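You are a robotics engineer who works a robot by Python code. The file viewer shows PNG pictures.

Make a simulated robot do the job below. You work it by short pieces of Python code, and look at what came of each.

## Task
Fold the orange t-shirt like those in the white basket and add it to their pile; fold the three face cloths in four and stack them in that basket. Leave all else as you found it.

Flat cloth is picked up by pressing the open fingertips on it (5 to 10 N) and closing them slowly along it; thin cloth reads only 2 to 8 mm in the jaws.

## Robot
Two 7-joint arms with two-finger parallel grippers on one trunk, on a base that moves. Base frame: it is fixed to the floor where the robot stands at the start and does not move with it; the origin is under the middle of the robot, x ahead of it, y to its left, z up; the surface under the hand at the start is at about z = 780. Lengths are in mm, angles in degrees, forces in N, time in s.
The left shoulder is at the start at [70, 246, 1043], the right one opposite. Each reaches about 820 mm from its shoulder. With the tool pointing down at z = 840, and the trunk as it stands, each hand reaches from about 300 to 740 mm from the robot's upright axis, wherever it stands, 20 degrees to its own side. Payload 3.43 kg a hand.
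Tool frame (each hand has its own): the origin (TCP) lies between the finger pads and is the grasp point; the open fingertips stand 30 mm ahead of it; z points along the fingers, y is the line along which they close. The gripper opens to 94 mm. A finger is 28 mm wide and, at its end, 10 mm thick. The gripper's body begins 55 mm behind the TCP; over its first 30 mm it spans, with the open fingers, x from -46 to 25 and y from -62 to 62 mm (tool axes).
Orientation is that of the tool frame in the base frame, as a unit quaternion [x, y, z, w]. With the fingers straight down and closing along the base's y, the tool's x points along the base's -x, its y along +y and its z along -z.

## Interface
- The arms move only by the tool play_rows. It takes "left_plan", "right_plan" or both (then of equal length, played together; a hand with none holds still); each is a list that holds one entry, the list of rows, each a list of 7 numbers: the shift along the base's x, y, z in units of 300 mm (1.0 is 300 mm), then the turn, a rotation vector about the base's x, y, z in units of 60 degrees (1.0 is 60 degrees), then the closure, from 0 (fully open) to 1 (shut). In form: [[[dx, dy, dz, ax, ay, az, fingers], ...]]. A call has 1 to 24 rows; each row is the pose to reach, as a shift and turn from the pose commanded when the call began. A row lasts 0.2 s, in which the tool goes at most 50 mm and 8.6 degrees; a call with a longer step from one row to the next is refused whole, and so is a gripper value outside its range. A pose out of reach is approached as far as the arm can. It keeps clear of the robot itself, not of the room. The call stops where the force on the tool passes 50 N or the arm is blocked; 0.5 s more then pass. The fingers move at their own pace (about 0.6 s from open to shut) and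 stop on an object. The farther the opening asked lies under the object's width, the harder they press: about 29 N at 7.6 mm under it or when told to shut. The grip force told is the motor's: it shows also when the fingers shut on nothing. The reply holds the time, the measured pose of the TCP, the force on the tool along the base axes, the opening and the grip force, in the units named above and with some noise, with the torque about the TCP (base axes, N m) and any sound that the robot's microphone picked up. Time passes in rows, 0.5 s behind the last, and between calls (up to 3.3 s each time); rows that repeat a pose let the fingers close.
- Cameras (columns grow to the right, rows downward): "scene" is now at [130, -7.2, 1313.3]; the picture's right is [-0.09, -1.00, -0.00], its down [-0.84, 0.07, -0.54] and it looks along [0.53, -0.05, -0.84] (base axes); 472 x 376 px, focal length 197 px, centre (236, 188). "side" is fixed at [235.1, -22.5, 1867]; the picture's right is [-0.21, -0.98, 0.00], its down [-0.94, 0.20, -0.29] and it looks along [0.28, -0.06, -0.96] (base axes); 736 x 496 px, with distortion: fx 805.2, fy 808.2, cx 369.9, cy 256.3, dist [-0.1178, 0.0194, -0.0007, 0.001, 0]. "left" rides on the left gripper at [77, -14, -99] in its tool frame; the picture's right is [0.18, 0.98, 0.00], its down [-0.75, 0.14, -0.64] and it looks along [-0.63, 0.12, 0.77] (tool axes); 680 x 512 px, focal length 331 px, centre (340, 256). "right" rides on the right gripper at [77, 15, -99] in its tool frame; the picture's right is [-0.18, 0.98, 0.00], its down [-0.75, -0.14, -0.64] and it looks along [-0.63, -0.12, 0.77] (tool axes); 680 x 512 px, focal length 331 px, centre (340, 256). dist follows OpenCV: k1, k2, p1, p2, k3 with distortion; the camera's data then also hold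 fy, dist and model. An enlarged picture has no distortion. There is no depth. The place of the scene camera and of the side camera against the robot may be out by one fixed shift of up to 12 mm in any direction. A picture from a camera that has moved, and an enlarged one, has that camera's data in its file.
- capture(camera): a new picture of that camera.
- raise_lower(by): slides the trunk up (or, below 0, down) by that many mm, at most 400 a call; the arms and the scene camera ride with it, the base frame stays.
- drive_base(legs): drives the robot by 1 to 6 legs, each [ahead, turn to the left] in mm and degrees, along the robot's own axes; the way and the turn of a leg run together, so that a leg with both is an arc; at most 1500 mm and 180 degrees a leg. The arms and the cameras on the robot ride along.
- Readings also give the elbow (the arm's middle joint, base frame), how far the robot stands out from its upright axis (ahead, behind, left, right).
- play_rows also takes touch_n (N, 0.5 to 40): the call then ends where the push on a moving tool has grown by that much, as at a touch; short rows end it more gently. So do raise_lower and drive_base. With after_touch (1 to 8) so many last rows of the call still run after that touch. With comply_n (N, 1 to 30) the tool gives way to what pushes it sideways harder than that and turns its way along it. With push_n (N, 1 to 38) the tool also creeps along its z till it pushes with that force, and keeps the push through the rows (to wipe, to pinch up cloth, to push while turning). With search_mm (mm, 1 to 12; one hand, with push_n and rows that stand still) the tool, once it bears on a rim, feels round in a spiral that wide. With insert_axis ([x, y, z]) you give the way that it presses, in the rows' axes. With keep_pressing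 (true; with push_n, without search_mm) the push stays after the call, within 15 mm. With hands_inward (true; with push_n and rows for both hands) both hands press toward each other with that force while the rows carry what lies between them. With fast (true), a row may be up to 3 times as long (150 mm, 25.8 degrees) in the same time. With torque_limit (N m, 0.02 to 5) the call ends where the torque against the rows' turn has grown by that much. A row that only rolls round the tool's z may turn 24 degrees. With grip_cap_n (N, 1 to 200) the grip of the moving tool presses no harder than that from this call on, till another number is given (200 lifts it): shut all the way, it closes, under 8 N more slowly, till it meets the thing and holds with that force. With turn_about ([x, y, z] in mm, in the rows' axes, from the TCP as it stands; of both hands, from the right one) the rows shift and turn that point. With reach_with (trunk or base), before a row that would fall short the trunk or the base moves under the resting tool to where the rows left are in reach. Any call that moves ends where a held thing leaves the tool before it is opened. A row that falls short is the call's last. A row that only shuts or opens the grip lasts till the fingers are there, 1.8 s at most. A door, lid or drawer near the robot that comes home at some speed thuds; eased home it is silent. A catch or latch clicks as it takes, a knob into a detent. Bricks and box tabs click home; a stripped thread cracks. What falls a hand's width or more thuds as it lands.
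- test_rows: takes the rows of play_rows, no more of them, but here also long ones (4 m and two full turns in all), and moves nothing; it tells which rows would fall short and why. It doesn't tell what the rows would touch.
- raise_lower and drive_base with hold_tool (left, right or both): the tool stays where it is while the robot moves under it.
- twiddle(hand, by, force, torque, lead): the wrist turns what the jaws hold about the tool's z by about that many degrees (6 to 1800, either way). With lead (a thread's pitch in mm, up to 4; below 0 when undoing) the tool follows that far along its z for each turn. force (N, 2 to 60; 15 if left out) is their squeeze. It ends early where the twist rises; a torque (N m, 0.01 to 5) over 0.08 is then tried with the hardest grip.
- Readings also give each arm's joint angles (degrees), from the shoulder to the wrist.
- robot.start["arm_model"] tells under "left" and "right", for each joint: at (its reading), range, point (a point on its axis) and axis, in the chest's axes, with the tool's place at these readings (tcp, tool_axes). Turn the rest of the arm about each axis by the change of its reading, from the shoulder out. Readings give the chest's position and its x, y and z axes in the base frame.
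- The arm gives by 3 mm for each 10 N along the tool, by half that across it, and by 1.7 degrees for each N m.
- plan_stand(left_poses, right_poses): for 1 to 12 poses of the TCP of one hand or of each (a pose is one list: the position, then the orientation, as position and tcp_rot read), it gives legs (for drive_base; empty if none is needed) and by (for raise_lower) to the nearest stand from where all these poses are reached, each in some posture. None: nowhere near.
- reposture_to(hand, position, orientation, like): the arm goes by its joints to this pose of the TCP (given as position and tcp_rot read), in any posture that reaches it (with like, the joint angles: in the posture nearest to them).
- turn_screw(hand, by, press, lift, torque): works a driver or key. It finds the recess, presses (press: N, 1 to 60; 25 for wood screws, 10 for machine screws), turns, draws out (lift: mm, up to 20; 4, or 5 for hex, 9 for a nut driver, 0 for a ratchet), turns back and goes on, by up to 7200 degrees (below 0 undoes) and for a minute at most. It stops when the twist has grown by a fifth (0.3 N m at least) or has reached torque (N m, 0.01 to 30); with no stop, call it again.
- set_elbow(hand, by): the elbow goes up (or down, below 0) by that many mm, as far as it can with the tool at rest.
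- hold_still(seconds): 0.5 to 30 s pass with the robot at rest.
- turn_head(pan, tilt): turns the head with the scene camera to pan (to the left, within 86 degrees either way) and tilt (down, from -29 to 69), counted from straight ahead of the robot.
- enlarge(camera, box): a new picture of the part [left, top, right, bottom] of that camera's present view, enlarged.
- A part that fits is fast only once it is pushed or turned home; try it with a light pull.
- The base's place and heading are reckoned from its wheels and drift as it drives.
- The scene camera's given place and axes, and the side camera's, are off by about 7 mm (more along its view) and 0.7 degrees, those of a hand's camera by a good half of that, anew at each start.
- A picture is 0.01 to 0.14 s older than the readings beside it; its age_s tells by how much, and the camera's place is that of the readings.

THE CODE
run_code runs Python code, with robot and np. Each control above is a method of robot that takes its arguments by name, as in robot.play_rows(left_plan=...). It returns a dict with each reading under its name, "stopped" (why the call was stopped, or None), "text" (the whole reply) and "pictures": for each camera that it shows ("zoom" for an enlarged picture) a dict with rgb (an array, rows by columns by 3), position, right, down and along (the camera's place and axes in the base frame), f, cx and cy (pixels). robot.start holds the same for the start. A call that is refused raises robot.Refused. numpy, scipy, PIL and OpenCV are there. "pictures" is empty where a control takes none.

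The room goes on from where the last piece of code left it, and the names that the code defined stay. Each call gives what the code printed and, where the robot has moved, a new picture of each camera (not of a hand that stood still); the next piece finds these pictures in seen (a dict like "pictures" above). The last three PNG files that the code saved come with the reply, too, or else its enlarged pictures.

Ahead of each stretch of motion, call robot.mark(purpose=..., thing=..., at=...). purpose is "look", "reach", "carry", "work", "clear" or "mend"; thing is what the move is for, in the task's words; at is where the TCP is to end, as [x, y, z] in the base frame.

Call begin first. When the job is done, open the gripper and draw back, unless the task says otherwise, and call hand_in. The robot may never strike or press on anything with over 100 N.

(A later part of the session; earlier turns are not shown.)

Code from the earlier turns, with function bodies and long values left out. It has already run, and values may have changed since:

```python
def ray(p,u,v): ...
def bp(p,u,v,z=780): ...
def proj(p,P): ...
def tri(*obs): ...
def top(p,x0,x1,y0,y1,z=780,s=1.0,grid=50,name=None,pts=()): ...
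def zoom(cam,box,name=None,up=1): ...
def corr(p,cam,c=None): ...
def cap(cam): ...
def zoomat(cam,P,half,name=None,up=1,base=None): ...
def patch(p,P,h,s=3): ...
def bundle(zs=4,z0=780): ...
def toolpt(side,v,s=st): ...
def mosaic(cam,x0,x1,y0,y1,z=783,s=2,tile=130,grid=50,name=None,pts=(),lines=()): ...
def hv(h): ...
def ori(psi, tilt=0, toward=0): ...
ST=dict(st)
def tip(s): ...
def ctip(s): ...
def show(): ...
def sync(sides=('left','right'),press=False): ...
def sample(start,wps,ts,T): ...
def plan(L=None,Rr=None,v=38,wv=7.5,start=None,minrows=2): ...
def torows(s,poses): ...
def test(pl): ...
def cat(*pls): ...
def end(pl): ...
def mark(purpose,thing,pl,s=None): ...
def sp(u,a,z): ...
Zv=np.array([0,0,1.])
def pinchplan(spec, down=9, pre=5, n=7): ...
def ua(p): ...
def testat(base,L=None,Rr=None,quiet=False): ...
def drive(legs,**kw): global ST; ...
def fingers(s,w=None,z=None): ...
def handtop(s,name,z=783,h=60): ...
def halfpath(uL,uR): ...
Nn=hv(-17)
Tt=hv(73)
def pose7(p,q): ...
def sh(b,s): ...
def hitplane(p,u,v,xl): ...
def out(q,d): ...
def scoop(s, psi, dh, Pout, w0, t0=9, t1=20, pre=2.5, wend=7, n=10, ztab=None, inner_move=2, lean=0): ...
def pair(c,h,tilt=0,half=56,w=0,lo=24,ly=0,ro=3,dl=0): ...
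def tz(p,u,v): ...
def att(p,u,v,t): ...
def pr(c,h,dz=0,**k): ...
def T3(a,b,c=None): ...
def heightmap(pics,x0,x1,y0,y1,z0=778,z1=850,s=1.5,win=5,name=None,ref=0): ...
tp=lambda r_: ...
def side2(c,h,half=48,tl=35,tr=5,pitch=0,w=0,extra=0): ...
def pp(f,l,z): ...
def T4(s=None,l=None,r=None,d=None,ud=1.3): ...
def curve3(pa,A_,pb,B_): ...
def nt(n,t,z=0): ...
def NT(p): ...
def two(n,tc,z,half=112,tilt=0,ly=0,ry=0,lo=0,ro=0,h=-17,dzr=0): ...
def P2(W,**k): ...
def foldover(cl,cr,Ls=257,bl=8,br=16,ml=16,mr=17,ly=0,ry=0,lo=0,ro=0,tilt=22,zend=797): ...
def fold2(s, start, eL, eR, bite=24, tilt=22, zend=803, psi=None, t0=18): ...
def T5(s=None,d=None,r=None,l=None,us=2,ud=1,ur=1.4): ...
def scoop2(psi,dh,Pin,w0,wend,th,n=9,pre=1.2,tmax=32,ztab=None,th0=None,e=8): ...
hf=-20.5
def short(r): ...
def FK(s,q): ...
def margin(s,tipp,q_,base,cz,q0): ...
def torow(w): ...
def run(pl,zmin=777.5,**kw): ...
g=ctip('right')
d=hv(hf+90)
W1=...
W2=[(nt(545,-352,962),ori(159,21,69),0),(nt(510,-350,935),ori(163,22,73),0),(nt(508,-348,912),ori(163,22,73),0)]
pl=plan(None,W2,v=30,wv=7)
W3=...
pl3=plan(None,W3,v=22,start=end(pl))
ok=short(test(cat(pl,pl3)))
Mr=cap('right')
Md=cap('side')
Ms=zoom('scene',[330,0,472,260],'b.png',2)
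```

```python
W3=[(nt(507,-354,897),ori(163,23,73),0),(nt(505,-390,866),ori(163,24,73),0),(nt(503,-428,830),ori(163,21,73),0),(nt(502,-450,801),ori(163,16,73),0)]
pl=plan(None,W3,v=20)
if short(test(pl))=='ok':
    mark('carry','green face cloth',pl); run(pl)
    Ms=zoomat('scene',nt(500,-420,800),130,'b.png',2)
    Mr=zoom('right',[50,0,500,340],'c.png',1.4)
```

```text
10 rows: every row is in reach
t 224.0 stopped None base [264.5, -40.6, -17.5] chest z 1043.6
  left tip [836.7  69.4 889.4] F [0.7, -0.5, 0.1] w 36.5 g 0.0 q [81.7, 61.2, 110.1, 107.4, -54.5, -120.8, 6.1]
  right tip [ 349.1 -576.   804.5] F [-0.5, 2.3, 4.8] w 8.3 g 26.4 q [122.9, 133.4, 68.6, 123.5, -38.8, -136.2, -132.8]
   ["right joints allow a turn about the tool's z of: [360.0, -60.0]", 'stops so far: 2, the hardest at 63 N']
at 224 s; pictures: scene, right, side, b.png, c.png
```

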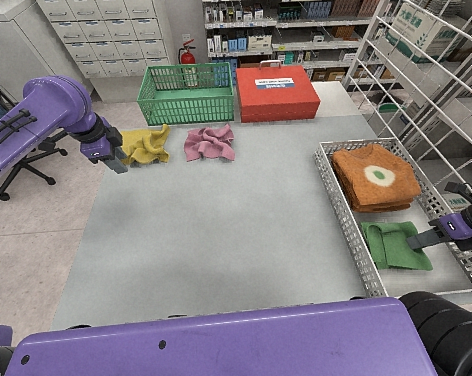

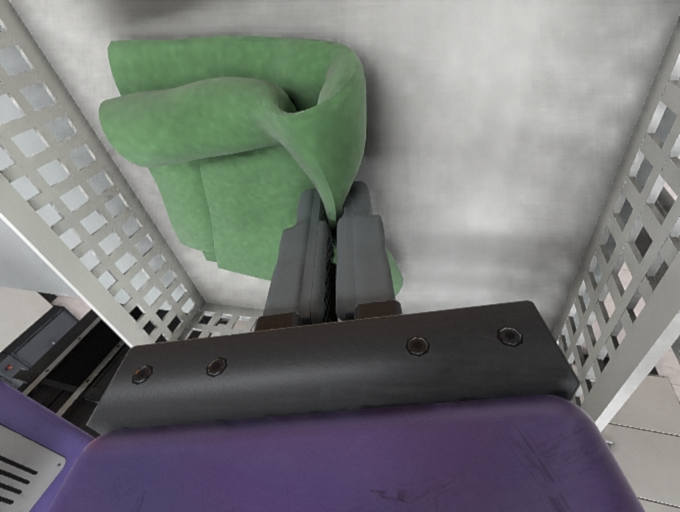

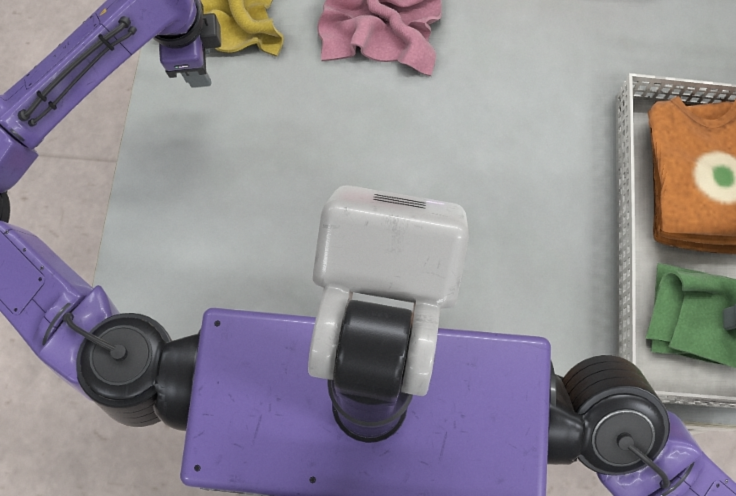

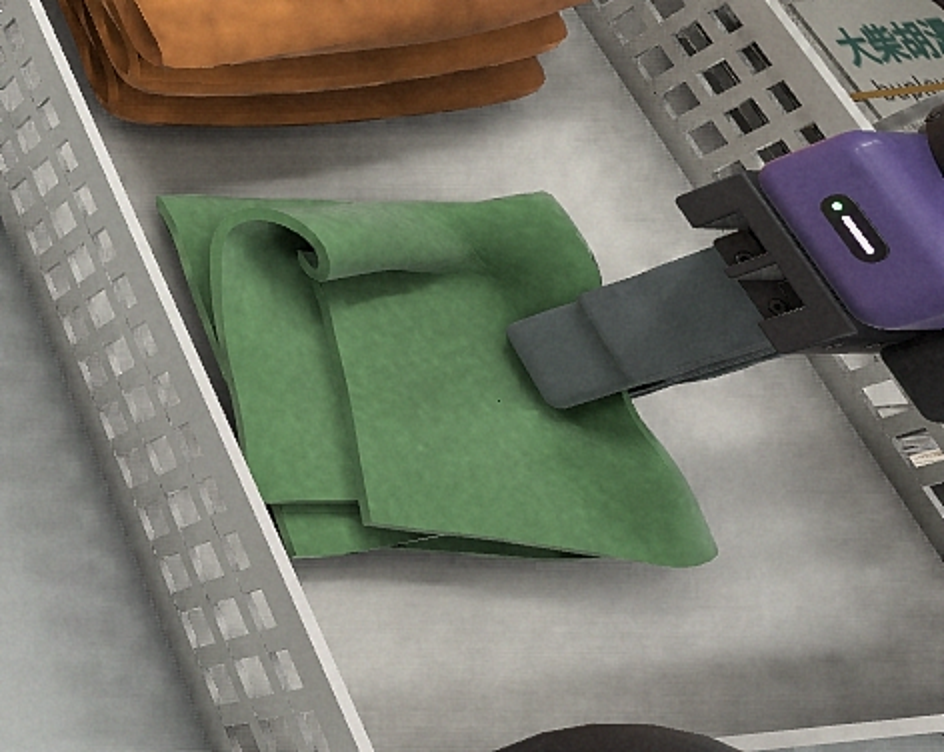

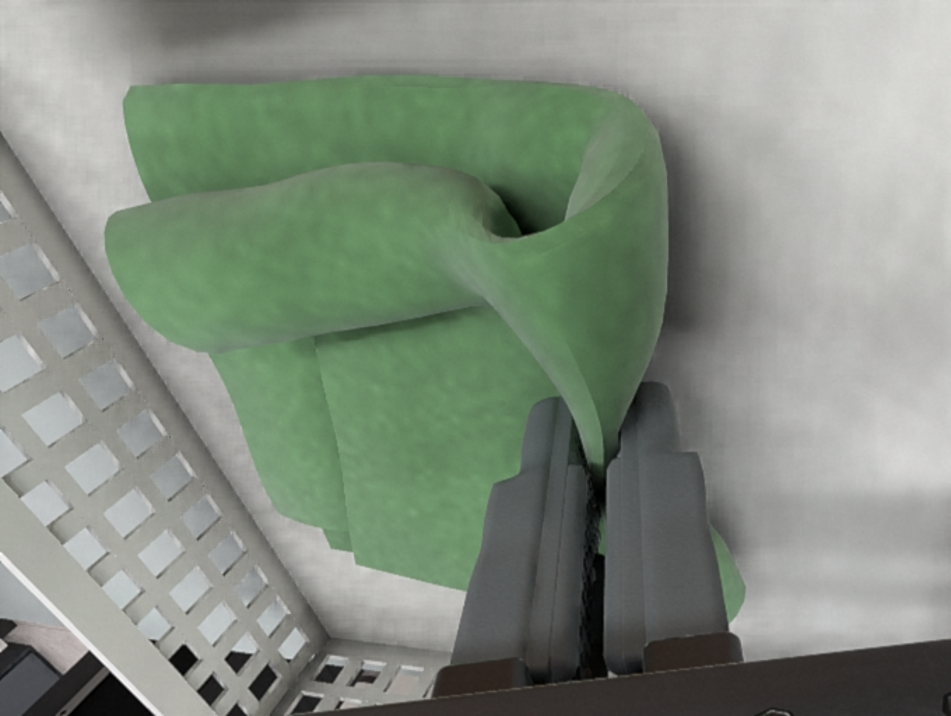

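```python
W=[(nt(502,-452,803),ori(163,15,73),14),(nt(502,-464,807),ori(163,7,73),36),(nt(502,-476,815),ori(163,3,73),38),(nt(502,-470,845),ori(163,4,73),38),(nt(500,-420,862),ori(163,12,73),24)]
pl=plan(None,W,v=20)
if short(test(pl))=='ok':
    mark('clear','green face cloth',pl); run(pl)
    Ms=zoomat('scene',nt(500,-420,800),130,'b.png',2)
    Mr=zoom('right',[100,0,550,340],'c.png',1.4)
    Md=zoom('side',[600,240,736,380],'a.png',1)
```

```text
9 rows: every row is in reach
t 226.5 stopped None base [264.5, -40.6, -17.5] chest z 1043.5
  left tip [836.8  68.7 889.6] F [0.3, -0.5, 0.1] w 36.5 g 0.0 q [81.7, 61.2, 110.1, 107.4, -54.5, -120.8, 6.1]
  right tip [ 355.2 -547.5  863.7] F [-0.3, 1.0, -0.8] w 25.4 g 0.1 q [113.1, 129.8, 83.4, 132.2, -29.0, -137.4, -122.1]
   ["right joints allow a turn about the tool's z of: [350.0, -70.0]", 'stops so far: 2, the hardest at 63 N']
at 226 s; pictures: scene, right, side, b.png, c.png, a.png
```

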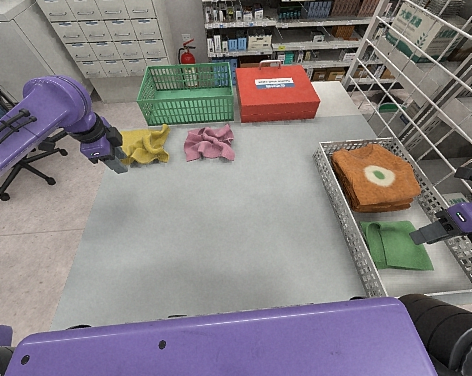

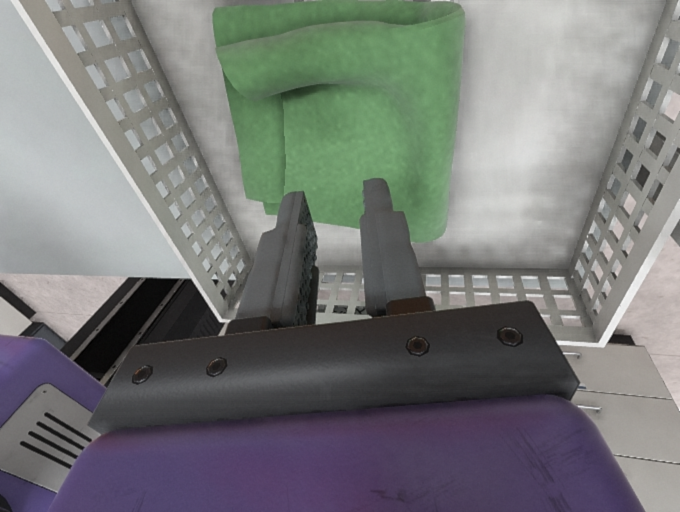

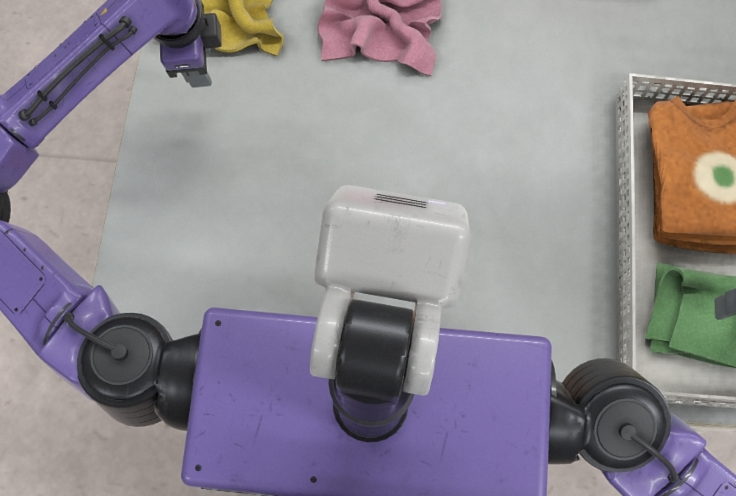

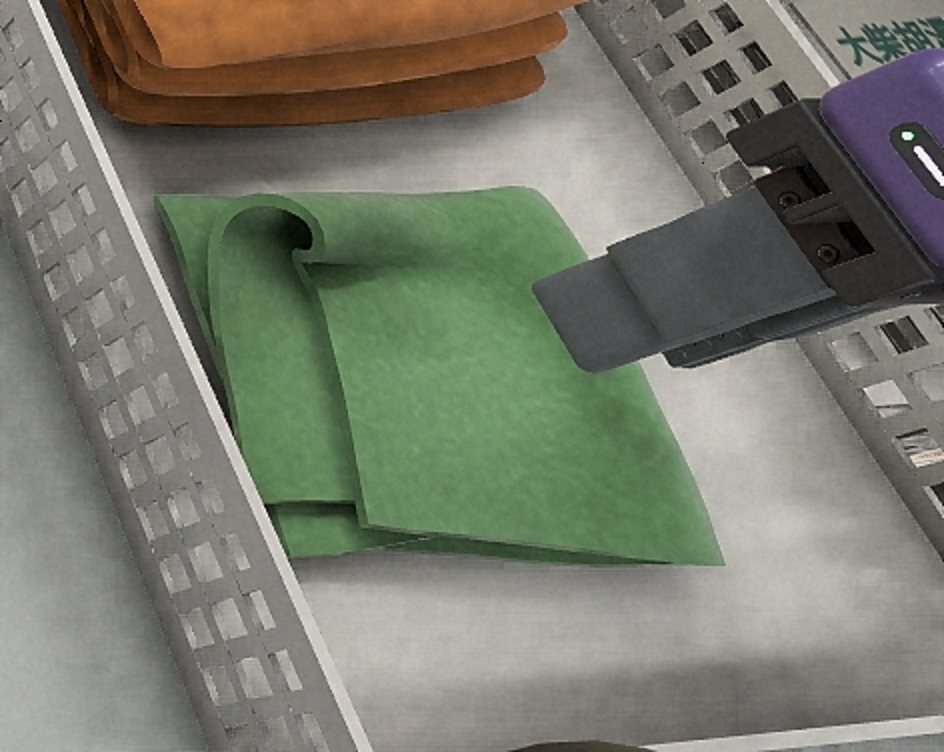

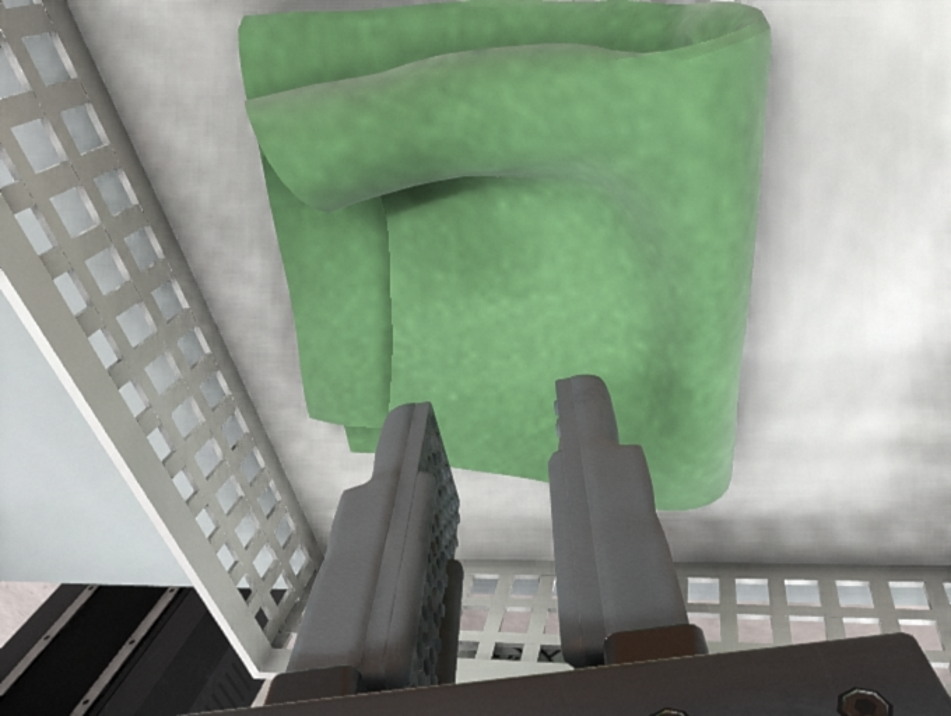

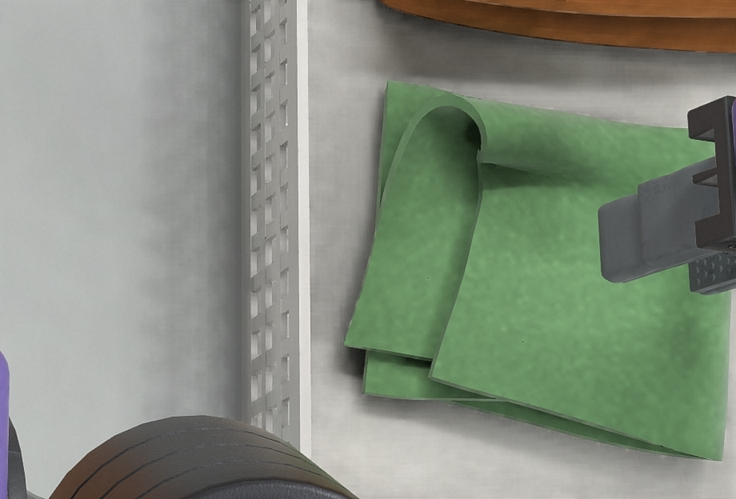

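```python
def T6(*a,**k):
    p,e=T5(*a,**k); return np.round(NT(p),1),e
print('lower far-left',T6((157,197),(388,82),(243,18)))
print('top near corner',T6((363,526),(430,378)))
print('inner near',T6(None,(346,344),(311,416)))
print('lower near',T6(None,(364,394),(351,451)))
print('fold near',T6((724,565),(722,460),(722,495)))
print('fold far',T6((535,190),None,(762,12)))
print('wave near',T6((322,235),(485,140),(325,208)))
print('wave far',T6((235,205),(425,100),(248,102)))
```

```text
lower far-left (array([ 580.6, -343.1,  782.5]), [7.4, 11.0, 5.5])
top near corner (array([ 451. , -323.6,  846.2]), [0.3, 0.3])
inner near (array([ 468.8, -318. ,  786.2]), [7.8, 7.8])
lower near (array([ 450.6, -326.3,  782.9]), [7.8, 7.8])
fold near (array([ 435.7, -460.4,  801.8]), [4.6, 10.5, 6.5])
fold far (array([ 560. , -472.3,  808.6]), [0.7, 0.7])
wave near (array([ 545.7, -367.2,  822.7]), [6.2, 12.8, 9.3])
wave far (array([ 565.5, -350.2,  808.6]), [8.5, 12.8, 6.5])
at 226 s; pictures: none, as the robot has not moved
```

```python
print('lower far-left',T6((157,197),None,(243,18)))
print('fold near',T6((724,565),None,(722,495)))
print('wave near',T6((322,235),None,(325,208)))
print('wave far',T6((235,205),None,(248,102)))
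print('valley',T6((315,290),None,(388,220)))
print('inner/top',T6((355,503),None,(388,425)))
for nm,uv,z in [('inner near',(311,416),795),('lower near',(351,451),788),('lower far-left',(243,18),790),('fold far',(765,15),797),('fold near',(728,490),797)]:
    print(nm,NT(bp(Mr,uv[0]/1.4,uv[1]/1.4,z)))
```

```text
lower far-left (array([ 578.2, -349.5,  786.4]), [1.3, 1.3])
fold near (array([ 433.2, -466.6,  800.8]), [0.2, 0.2])
wave near (array([ 543.3, -374.3,  825.4]), [3.5, 3.5])
wave far (array([ 563.3, -358. ,  812.6]), [1.3, 1.3])
valley (array([ 531.8, -379.6,  802.8]), [2.5, 2.5])
inner/top (array([ 464.1, -358.7,  798.9]), [0.4, 0.4])
inner near [ 467.6 -328.7  795. ]
lower near [ 447.7 -334.3  788. ]
lower far-left [ 577. -352.  790.]
fold far [ 557.5 -474.   797. ]
fold near [ 432.  -468.8  797. ]
at 226 s; pictures: none, as the robot has not moved
```

```python
q=ori(158,6,68)
W=[(nt(500,-392,830),q,14),(nt(506,-388,808),q,14),(nt(538,-386,807),q,14),(nt(556,-384,812),q,14)]
pl=plan(None,W,v=18)
pl2=plan(None,[(nt(556,-384,794),q,14)],v=4,start=end(pl))
if short(test(cat(pl,pl2)))=='ok':
    mark('mend','green face cloth',pl); run(pl); run(pl2,touch_n=7)
    Ms=zoomat('scene',nt(500,-420,800),130,'b.png',2)
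    Md=zoom('side',[600,240,736,380],'a.png',1)
```

```text
16 rows: every row is in reach
t 228.8 stopped None base [264.5, -40.6, -17.5] chest z 1043.2
  left tip [836.8  68.7 889.5] F [0.1, -0.6, 0.0] w 36.5 g 0.1 q [81.7, 61.2, 110.1, 107.4, -54.4, -120.8, 6.2]
  right tip [ 419.4 -529.6  814. ] F [-0.2, 0.6, -0.6] w 13.4 g 0.1 q [121.1, 120.0, 64.3, 134.4, -50.3, -124.5, -114.2]
   ["right joints allow a turn about the tool's z of: [300.0, -80.0]", 'stops so far: 2, the hardest at 63 N']
t 230.5 stopped None base [264.5, -40.6, -17.5] chest z 1043.3
  left tip [836.6  69.1 889.6] F [0.1, -0.5, 0.3] w 36.5 g 0.2 q [81.7, 61.2, 110.1, 107.4, -54.4, -120.8, 6.1]
  right tip [ 419.6 -529.8  798.3] F [-0.5, 0.6, 5.4] w 13.3 g 0.0 q [121.8, 120.9, 60.9, 134.1, -54.6, -121.8, -116.6]
   ["right joints allow a turn about the tool's z of: [300.0, -80.0]", 'stops so far: 2, the hardest at 63 N']
at 231 s; pictures: scene, right, side, b.png, a.png
```

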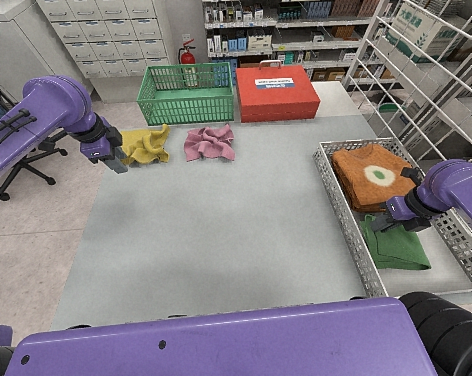

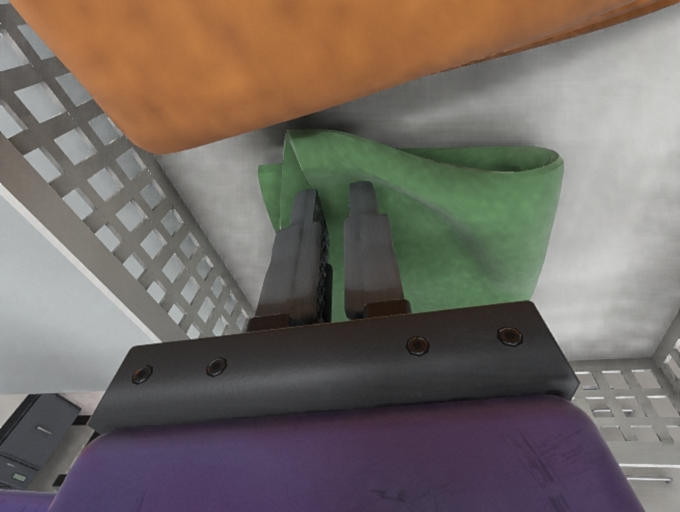

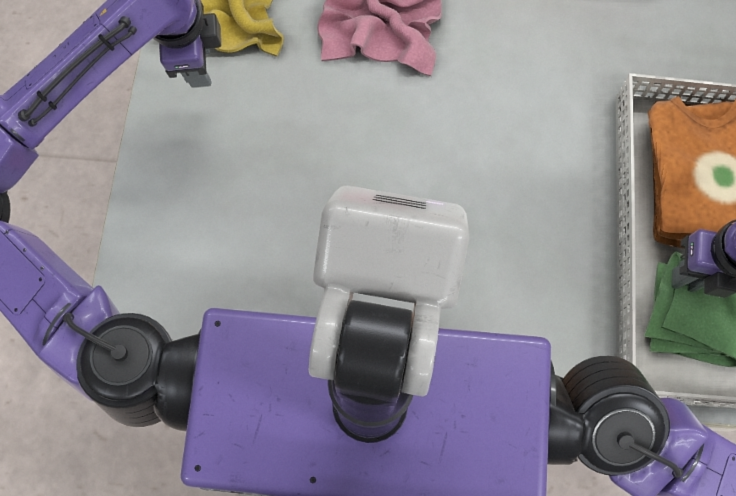

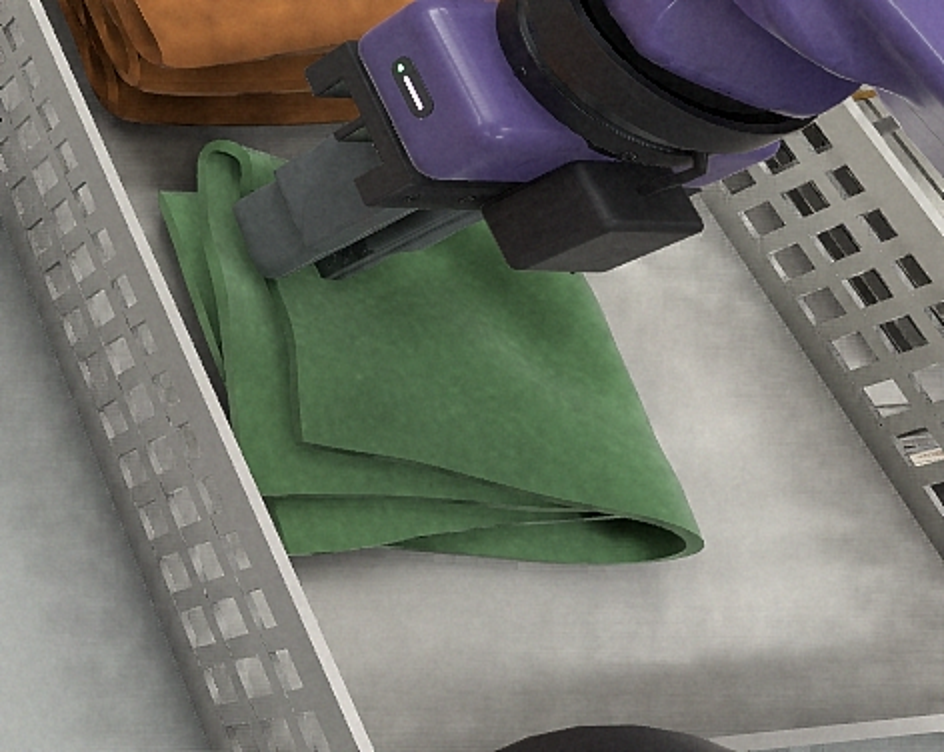

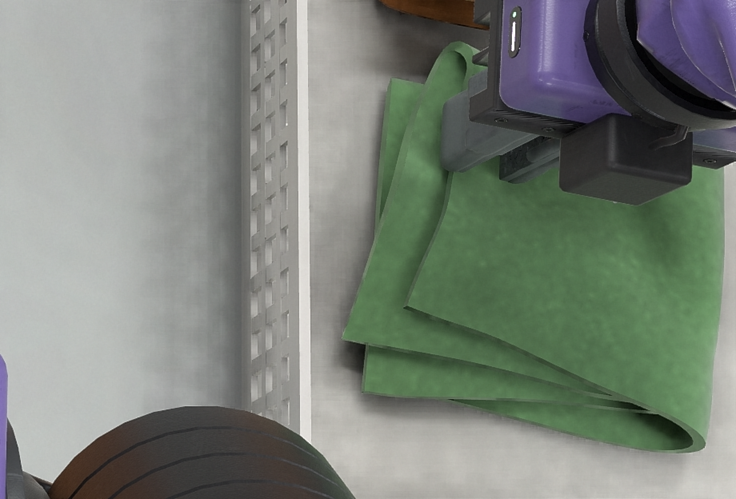

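```python
g=ctip('right')
pl=plan(None,[(g-21*Nn+0.8*Zv,None,14)],v=7)
run(pl)
Ms=zoomat('scene',nt(500,-420,800),130,'b.png',2)
Md=zoom('side',[600,240,736,380],'a.png',1)
```

```text
t 231.9 stopped None base [264.5, -40.6, -17.5] chest z 1043.2
  left tip [836.8  69.2 889.4] F [0.3, -0.4, 0.0] w 36.5 g 0.0 q [81.7, 61.2, 110.1, 107.4, -54.4, -120.8, 6.2]
  right tip [ 400.6 -524.3  798.2] F [2.1, 0.1, 4.7] w 13.3 g 0.0 q [120.0, 125.8, 63.3, 137.2, -54.2, -123.7, -117.4]
   ["right joints allow a turn about the tool's z of: [310.0, -80.0]", 'stops so far: 2, the hardest at 63 N']
at 232 s; pictures: scene, right, side, b.png, a.png
```

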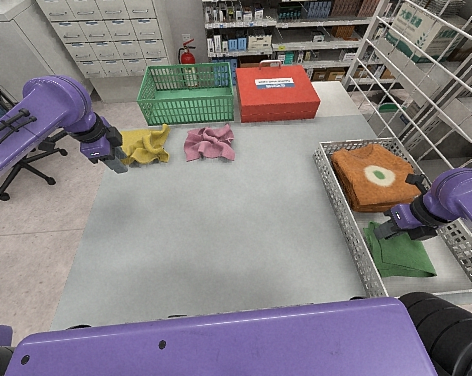

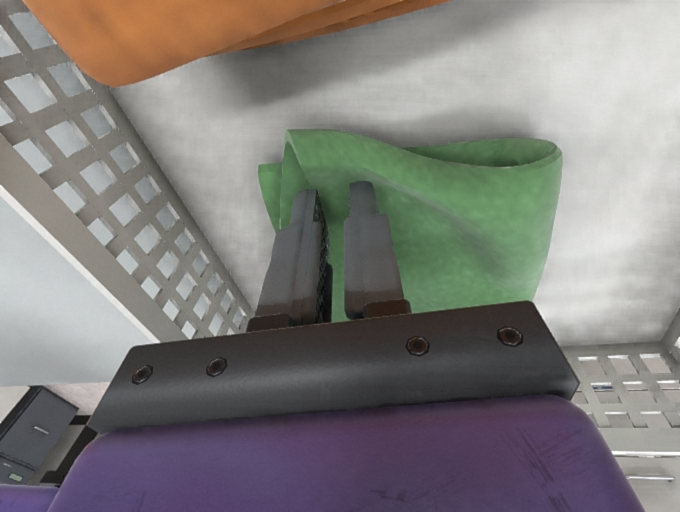

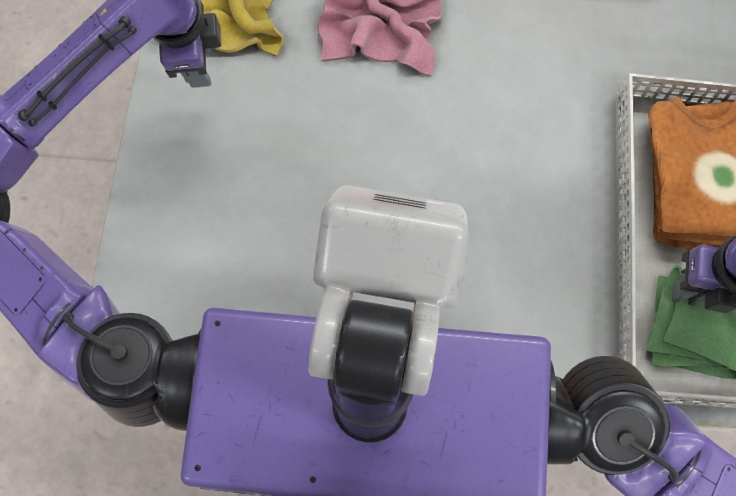

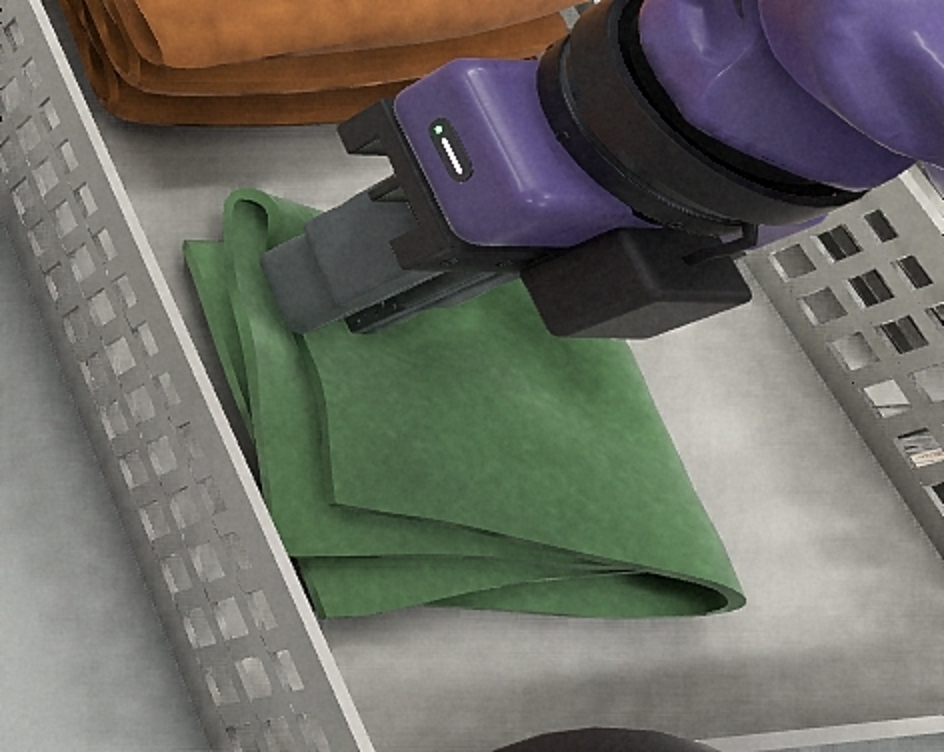

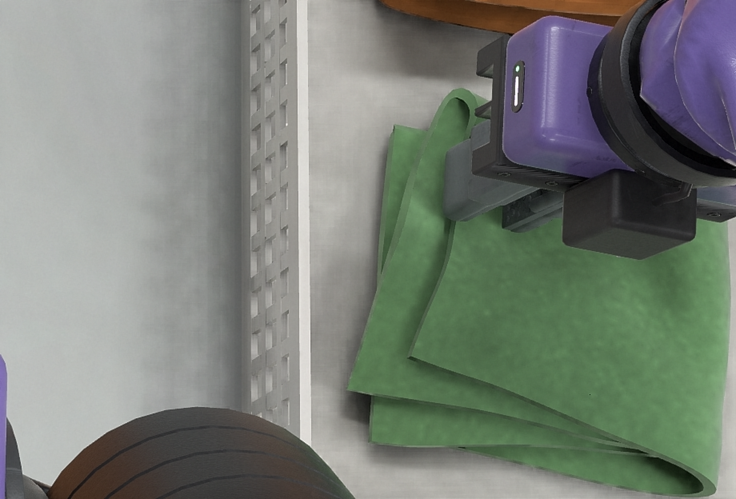

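```python
g=ctip('right')
pl=plan(None,[(g+30*Zv,None,14),(g+80*Zv+8*Nn,ori(150,8,60),24)],v=28)
mark('clear','green face cloth',pl); run(pl)
Ms=zoomat('scene',nt(500,-420,800),130,'b.png',2)
Md=zoom('side',[600,240,736,390],'a.png',1)
Mr=zoom('right',[100,0,550,340],'c.png',1.4)
```

```text
t 233.4 stopped None base [264.5, -40.6, -17.5] chest z 1043.2
  left tip [836.7  68.6 889.6] F [0.2, -0.6, -0.1] w 36.5 g 0.1 q [81.7, 61.1, 110.1, 107.4, -54.4, -120.8, 6.2]
  right tip [ 406.9 -525.6  876.8] F [-0.3, 0.7, -1.1] w 22.4 g 0.1 q [113.7, 119.8, 82.8, 135.3, -33.7, -131.0, -101.8]
   ["right joints allow a turn about the tool's z of: [320.0, -90.0]", 'stops so far: 2, the hardest at 63 N']
at 233 s; pictures: scene, right, side, b.png, a.png, c.png
```

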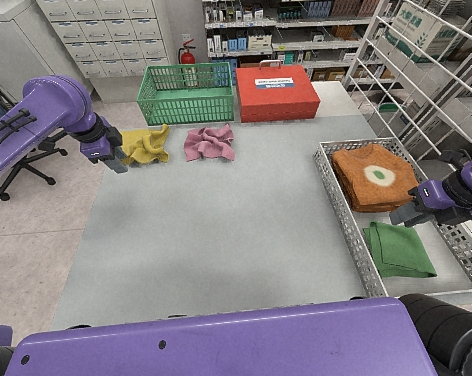

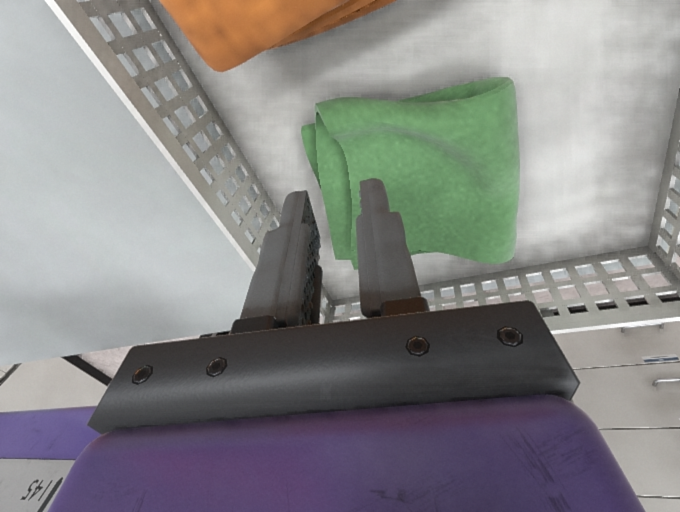

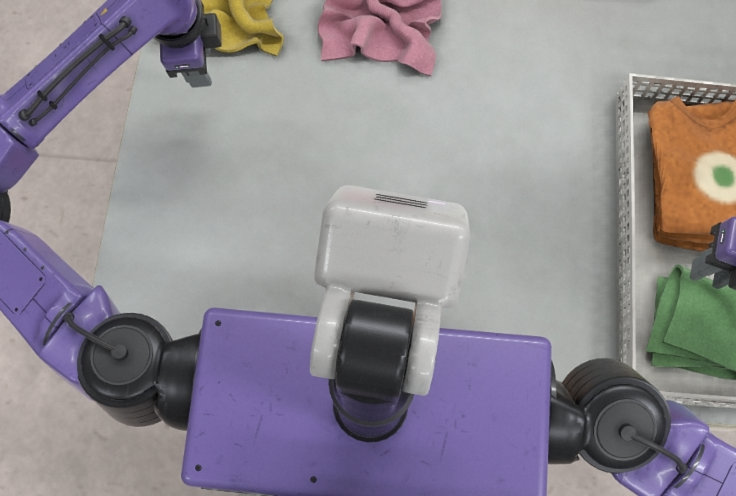

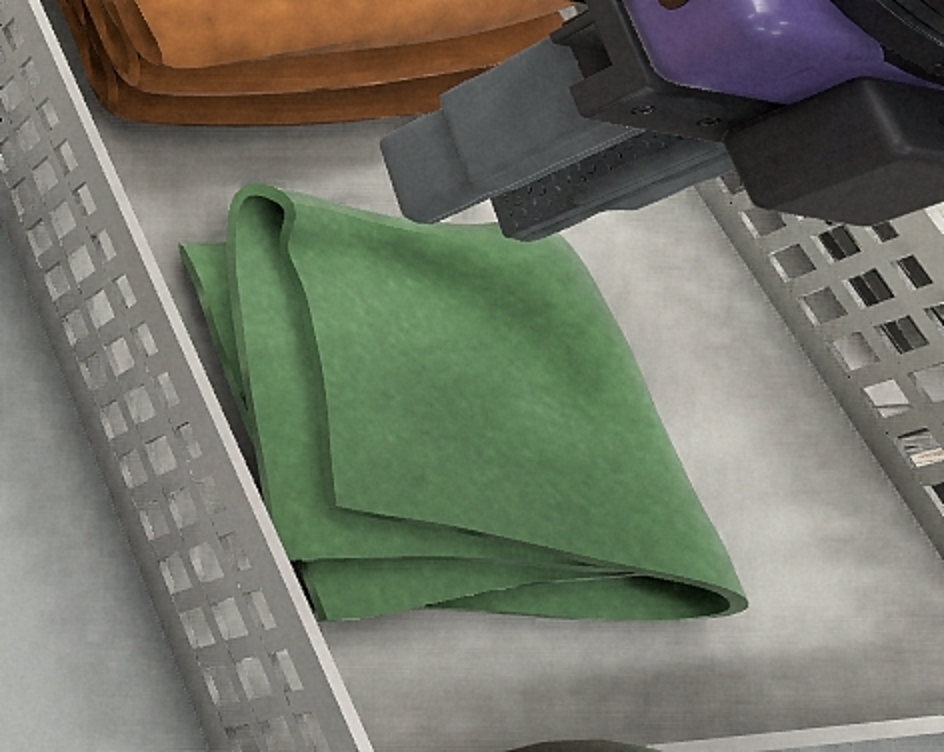

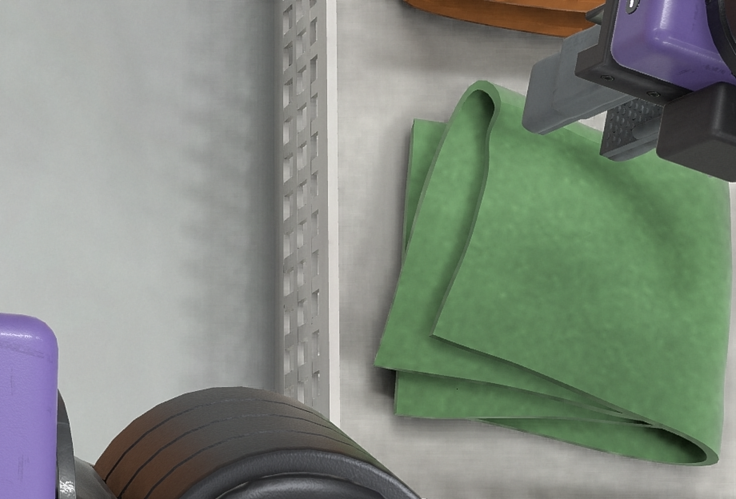

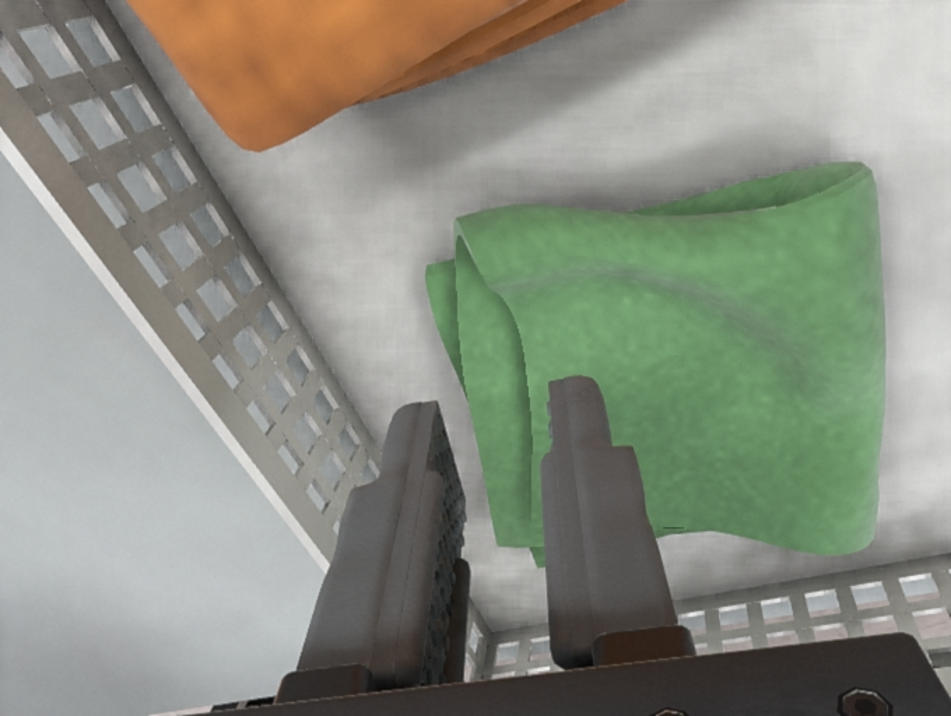

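```python
for nm,uv,z in [('top corner',(336,505),803),('lower corner',(322,618),789),('lower far-left',(180,245),790),('upper loop',(245,190),810),('fold near',(746,605),798),('fold far',(555,238),800)]:
    print(nm,NT(bp(Ms,uv[0]/2,uv[1]/2,z)))
print(T6((245,190),None,(460,218)),T6((180,245),None,(427,268)))
print('inner',NT(bp(Mr,497/1.4,545/1.4,796)))
Ms=zoomat('scene',(890,-200,790),130,'b.png',2)
Md=zoomat('side',(890,-200,790),130,'a.png',1.3)
Ml=zoom('left',[0,0,680,512],'c.png',1.4)
```

```text
top corner [ 463.1 -349.2  803. ]
lower corner [ 431.8 -337.3  789. ]
lower far-left [ 558.9 -346.9  790. ]
upper loop [ 570.4 -365.7  810. ]
fold near [ 421.4 -468.2  798. ]
fold far [ 544.6 -476.6  800. ]
(array([ 571.9, -370.9,  803.6]), [0.8, 0.8]) (array([ 559. , -349.3,  787.1]), [0.9, 0.9])
inner [ 451.3 -328.1  796. ]
at 233 s; pictures: b.png, a.png, c.png
```

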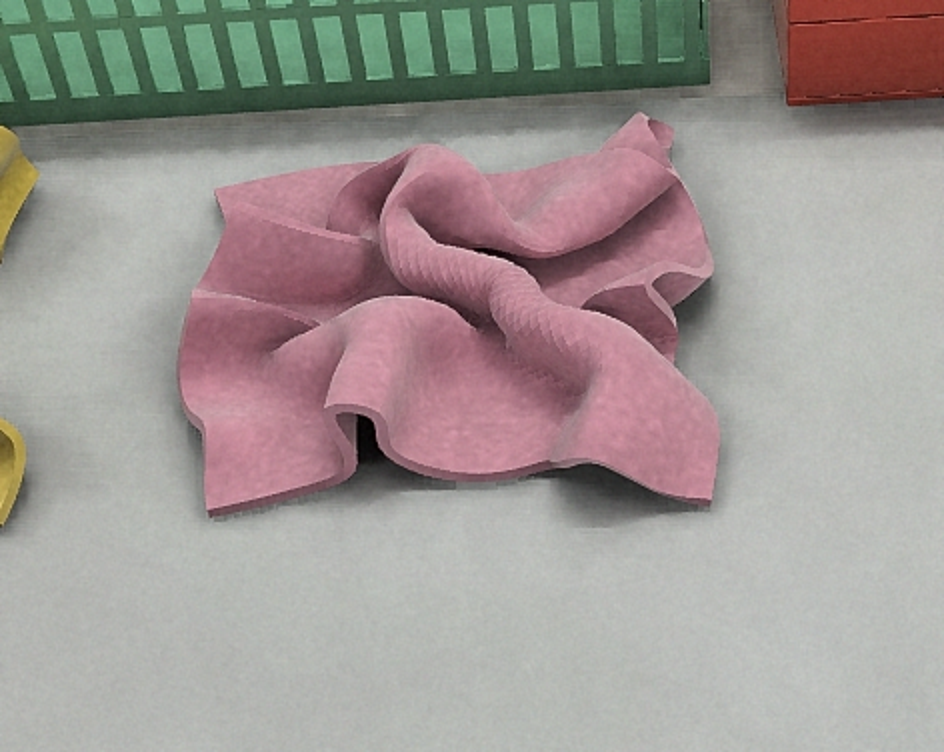

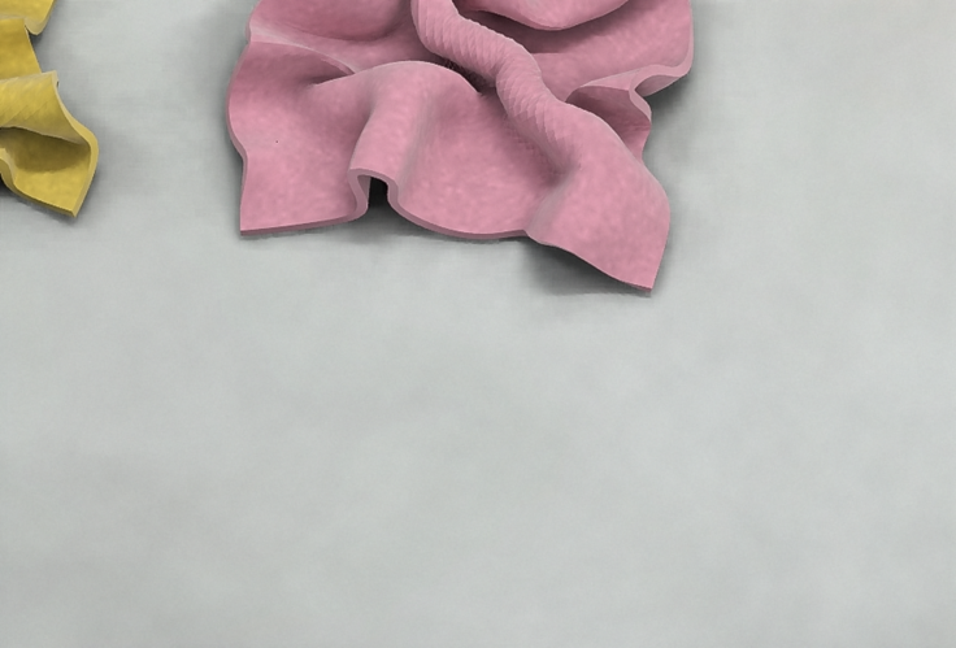

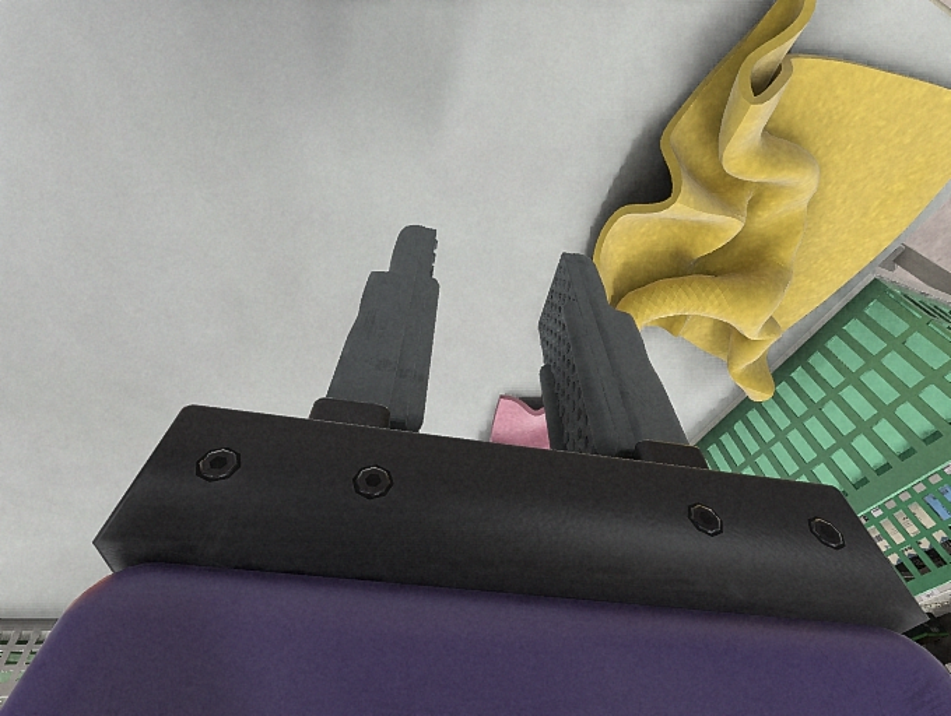

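```python
for nm,s_,d_ in [('NL',(209,514),(241,234)),('NR',(711,503),(651,292)),('L edge in',(340,480),(352,218)),('L side',(203,432),(246,160)),('R arch',(580,461),(552,248)),('R mid',(660,494),(620,285)),('R side',(718,420),(670,205))]:
    p,e=T5(s_,d_,ud=1.3); print(nm,p,NT(p),e, 'scene@783',NT(bp(Ms,s_[0]/2,s_[1]/2,783.5)))
print(T5((209,514),None,None,(499,397),ud=1.3))
w=two(800,30,900,tilt=10,ly=5,ry=7)
for x in w:
    M=x[1].as_matrix(); print(NT(x[0]),'toolx heading',np.degrees(np.arctan2(M[1,0],M[0,0])),'z',M[:,2].round(2),x[2])
s_=scoop('left',-107,163,nt(850,150,0),36,t0=6)
for r_ in s_: 
    M=r_[1].as_matrix(); print(NT(tp(r_)),round(np.degrees(np.arccos(-M[2,2])),1),r_[2])
```

```text
NL [875.3 -99.6 778.8] [866.2 160.7 778.8] [1.2, 1.2] scene@783 [862.7 158.4 783.5]
NR [ 813.8 -257.7  779.4] [853.6  -8.5 779.4] [1.4, 1.4] scene@783 [850.   -9.6 783.5]
L edge in [ 873.6 -145.4  777.7] [877.9 116.4 777.7] [0.9, 0.9] scene@783 [873.2 114.7 783.5]
L side [ 902.  -107.3  789.3] [894.  161.1 789.3] [0.9, 0.9] scene@783 [900.  161.8 783.5]
R arch [ 829.9 -218.4  800.9] [857.5  33.8 800.9] [0.9, 0.9] scene@783 [873.2  33.1 783.5]
R mid [ 813.3 -241.6  791.9] [848.4   6.7 791.9] [0.6, 0.6] scene@783 [855.7   7.1 783.5]
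R side [ 857.5 -277.6  768.1] [901.2 -14.8 768.1] [1.9, 1.9] scene@783 [886.9 -15.5 783.5]
(array([ 878. , -101.7,  779.1]), [2.1, 2.1])
[800. 142. 900.] toolx heading 78.00000000000001 z [ 0.2 -0.  -1. ] 0
[800. -82. 900.] toolx heading -100.00000000000001 z [ 0.2 -0.  -1. ] 0
[867.9 150.  781.5] 6.0 36.0
[869.5 150.  781.6] 6.7 32.4
[871.1 150.  781.7] 7.7 28.8
[872.8 150.  781.9] 8.9 25.2
[874.4 150.  782.1] 10.3 21.599999999999998
[876.  150.  782.1] 11.7 18.0
[877.6 150.  782.2] 13.2 14.4
[879.2 150.  782.1] 14.8 10.8
[880.8 150.  781.9] 16.5 7.199999999999998
[880.7 150.  782.2] 18.2 3.599999999999999
[880.5 150.  782.6] 20.0 0.0
at 233 s; pictures: none, as the robot has not moved
```

```python
sL=scoop('left',-101,169,nt(858,141,0),36,t0=6); sR=scoop('right',70,160,nt(841,8,0),36,t0=6)
aL=tp(sL[0]);aR=tp(sR[0])
L=[((ctip('left')+aL)/2+45*Zv,None,36),(aL+70*Zv-4*Nn,sL[0][1],36),(aL+42*Zv,sL[0][1],36)]
Rr=[(nt(640,-260,915),ori(122,7,32),30),(aR+80*Zv-25*Nn-35*Tt,sR[0][1],36),(aR+42*Zv,sR[0][1],36)]
pl=plan(L,Rr,v=42)
if short(test(pl))=='ok':
    mark('reach','pink face cloth',pl,'right'); run(pl)
    handtop('left','a.png',784,60); handtop('right','c.png',786,60)
```

```text
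15 rows: every row is in reach
t 237.0 stopped None base [264.5, -40.6, -17.5] chest z 1043.9
  left tip [ 880.  -119.2  823.2] F [0.1, 0.0, 0.0] w 36.5 g 0.1 q [80.3, 23.5, 104.4, 73.5, -68.5, -114.6, 2.0]
  right tip [ 823.5 -243.6  825.1] F [0.0, -0.2, 0.2] w 34.4 g 0.0 q [99.0, 12.5, 76.3, 68.8, -53.6, -94.8, -3.9]
   ["left joints allow a turn about the tool's z of: [180.0, -180.0]", "right joints allow a turn about the tool's z of: [210.0, -180.0]", 'stops so far: 2, the hardest at 63 N']
at 237 s; pictures: scene, right, left, side, a.png, c.png
```

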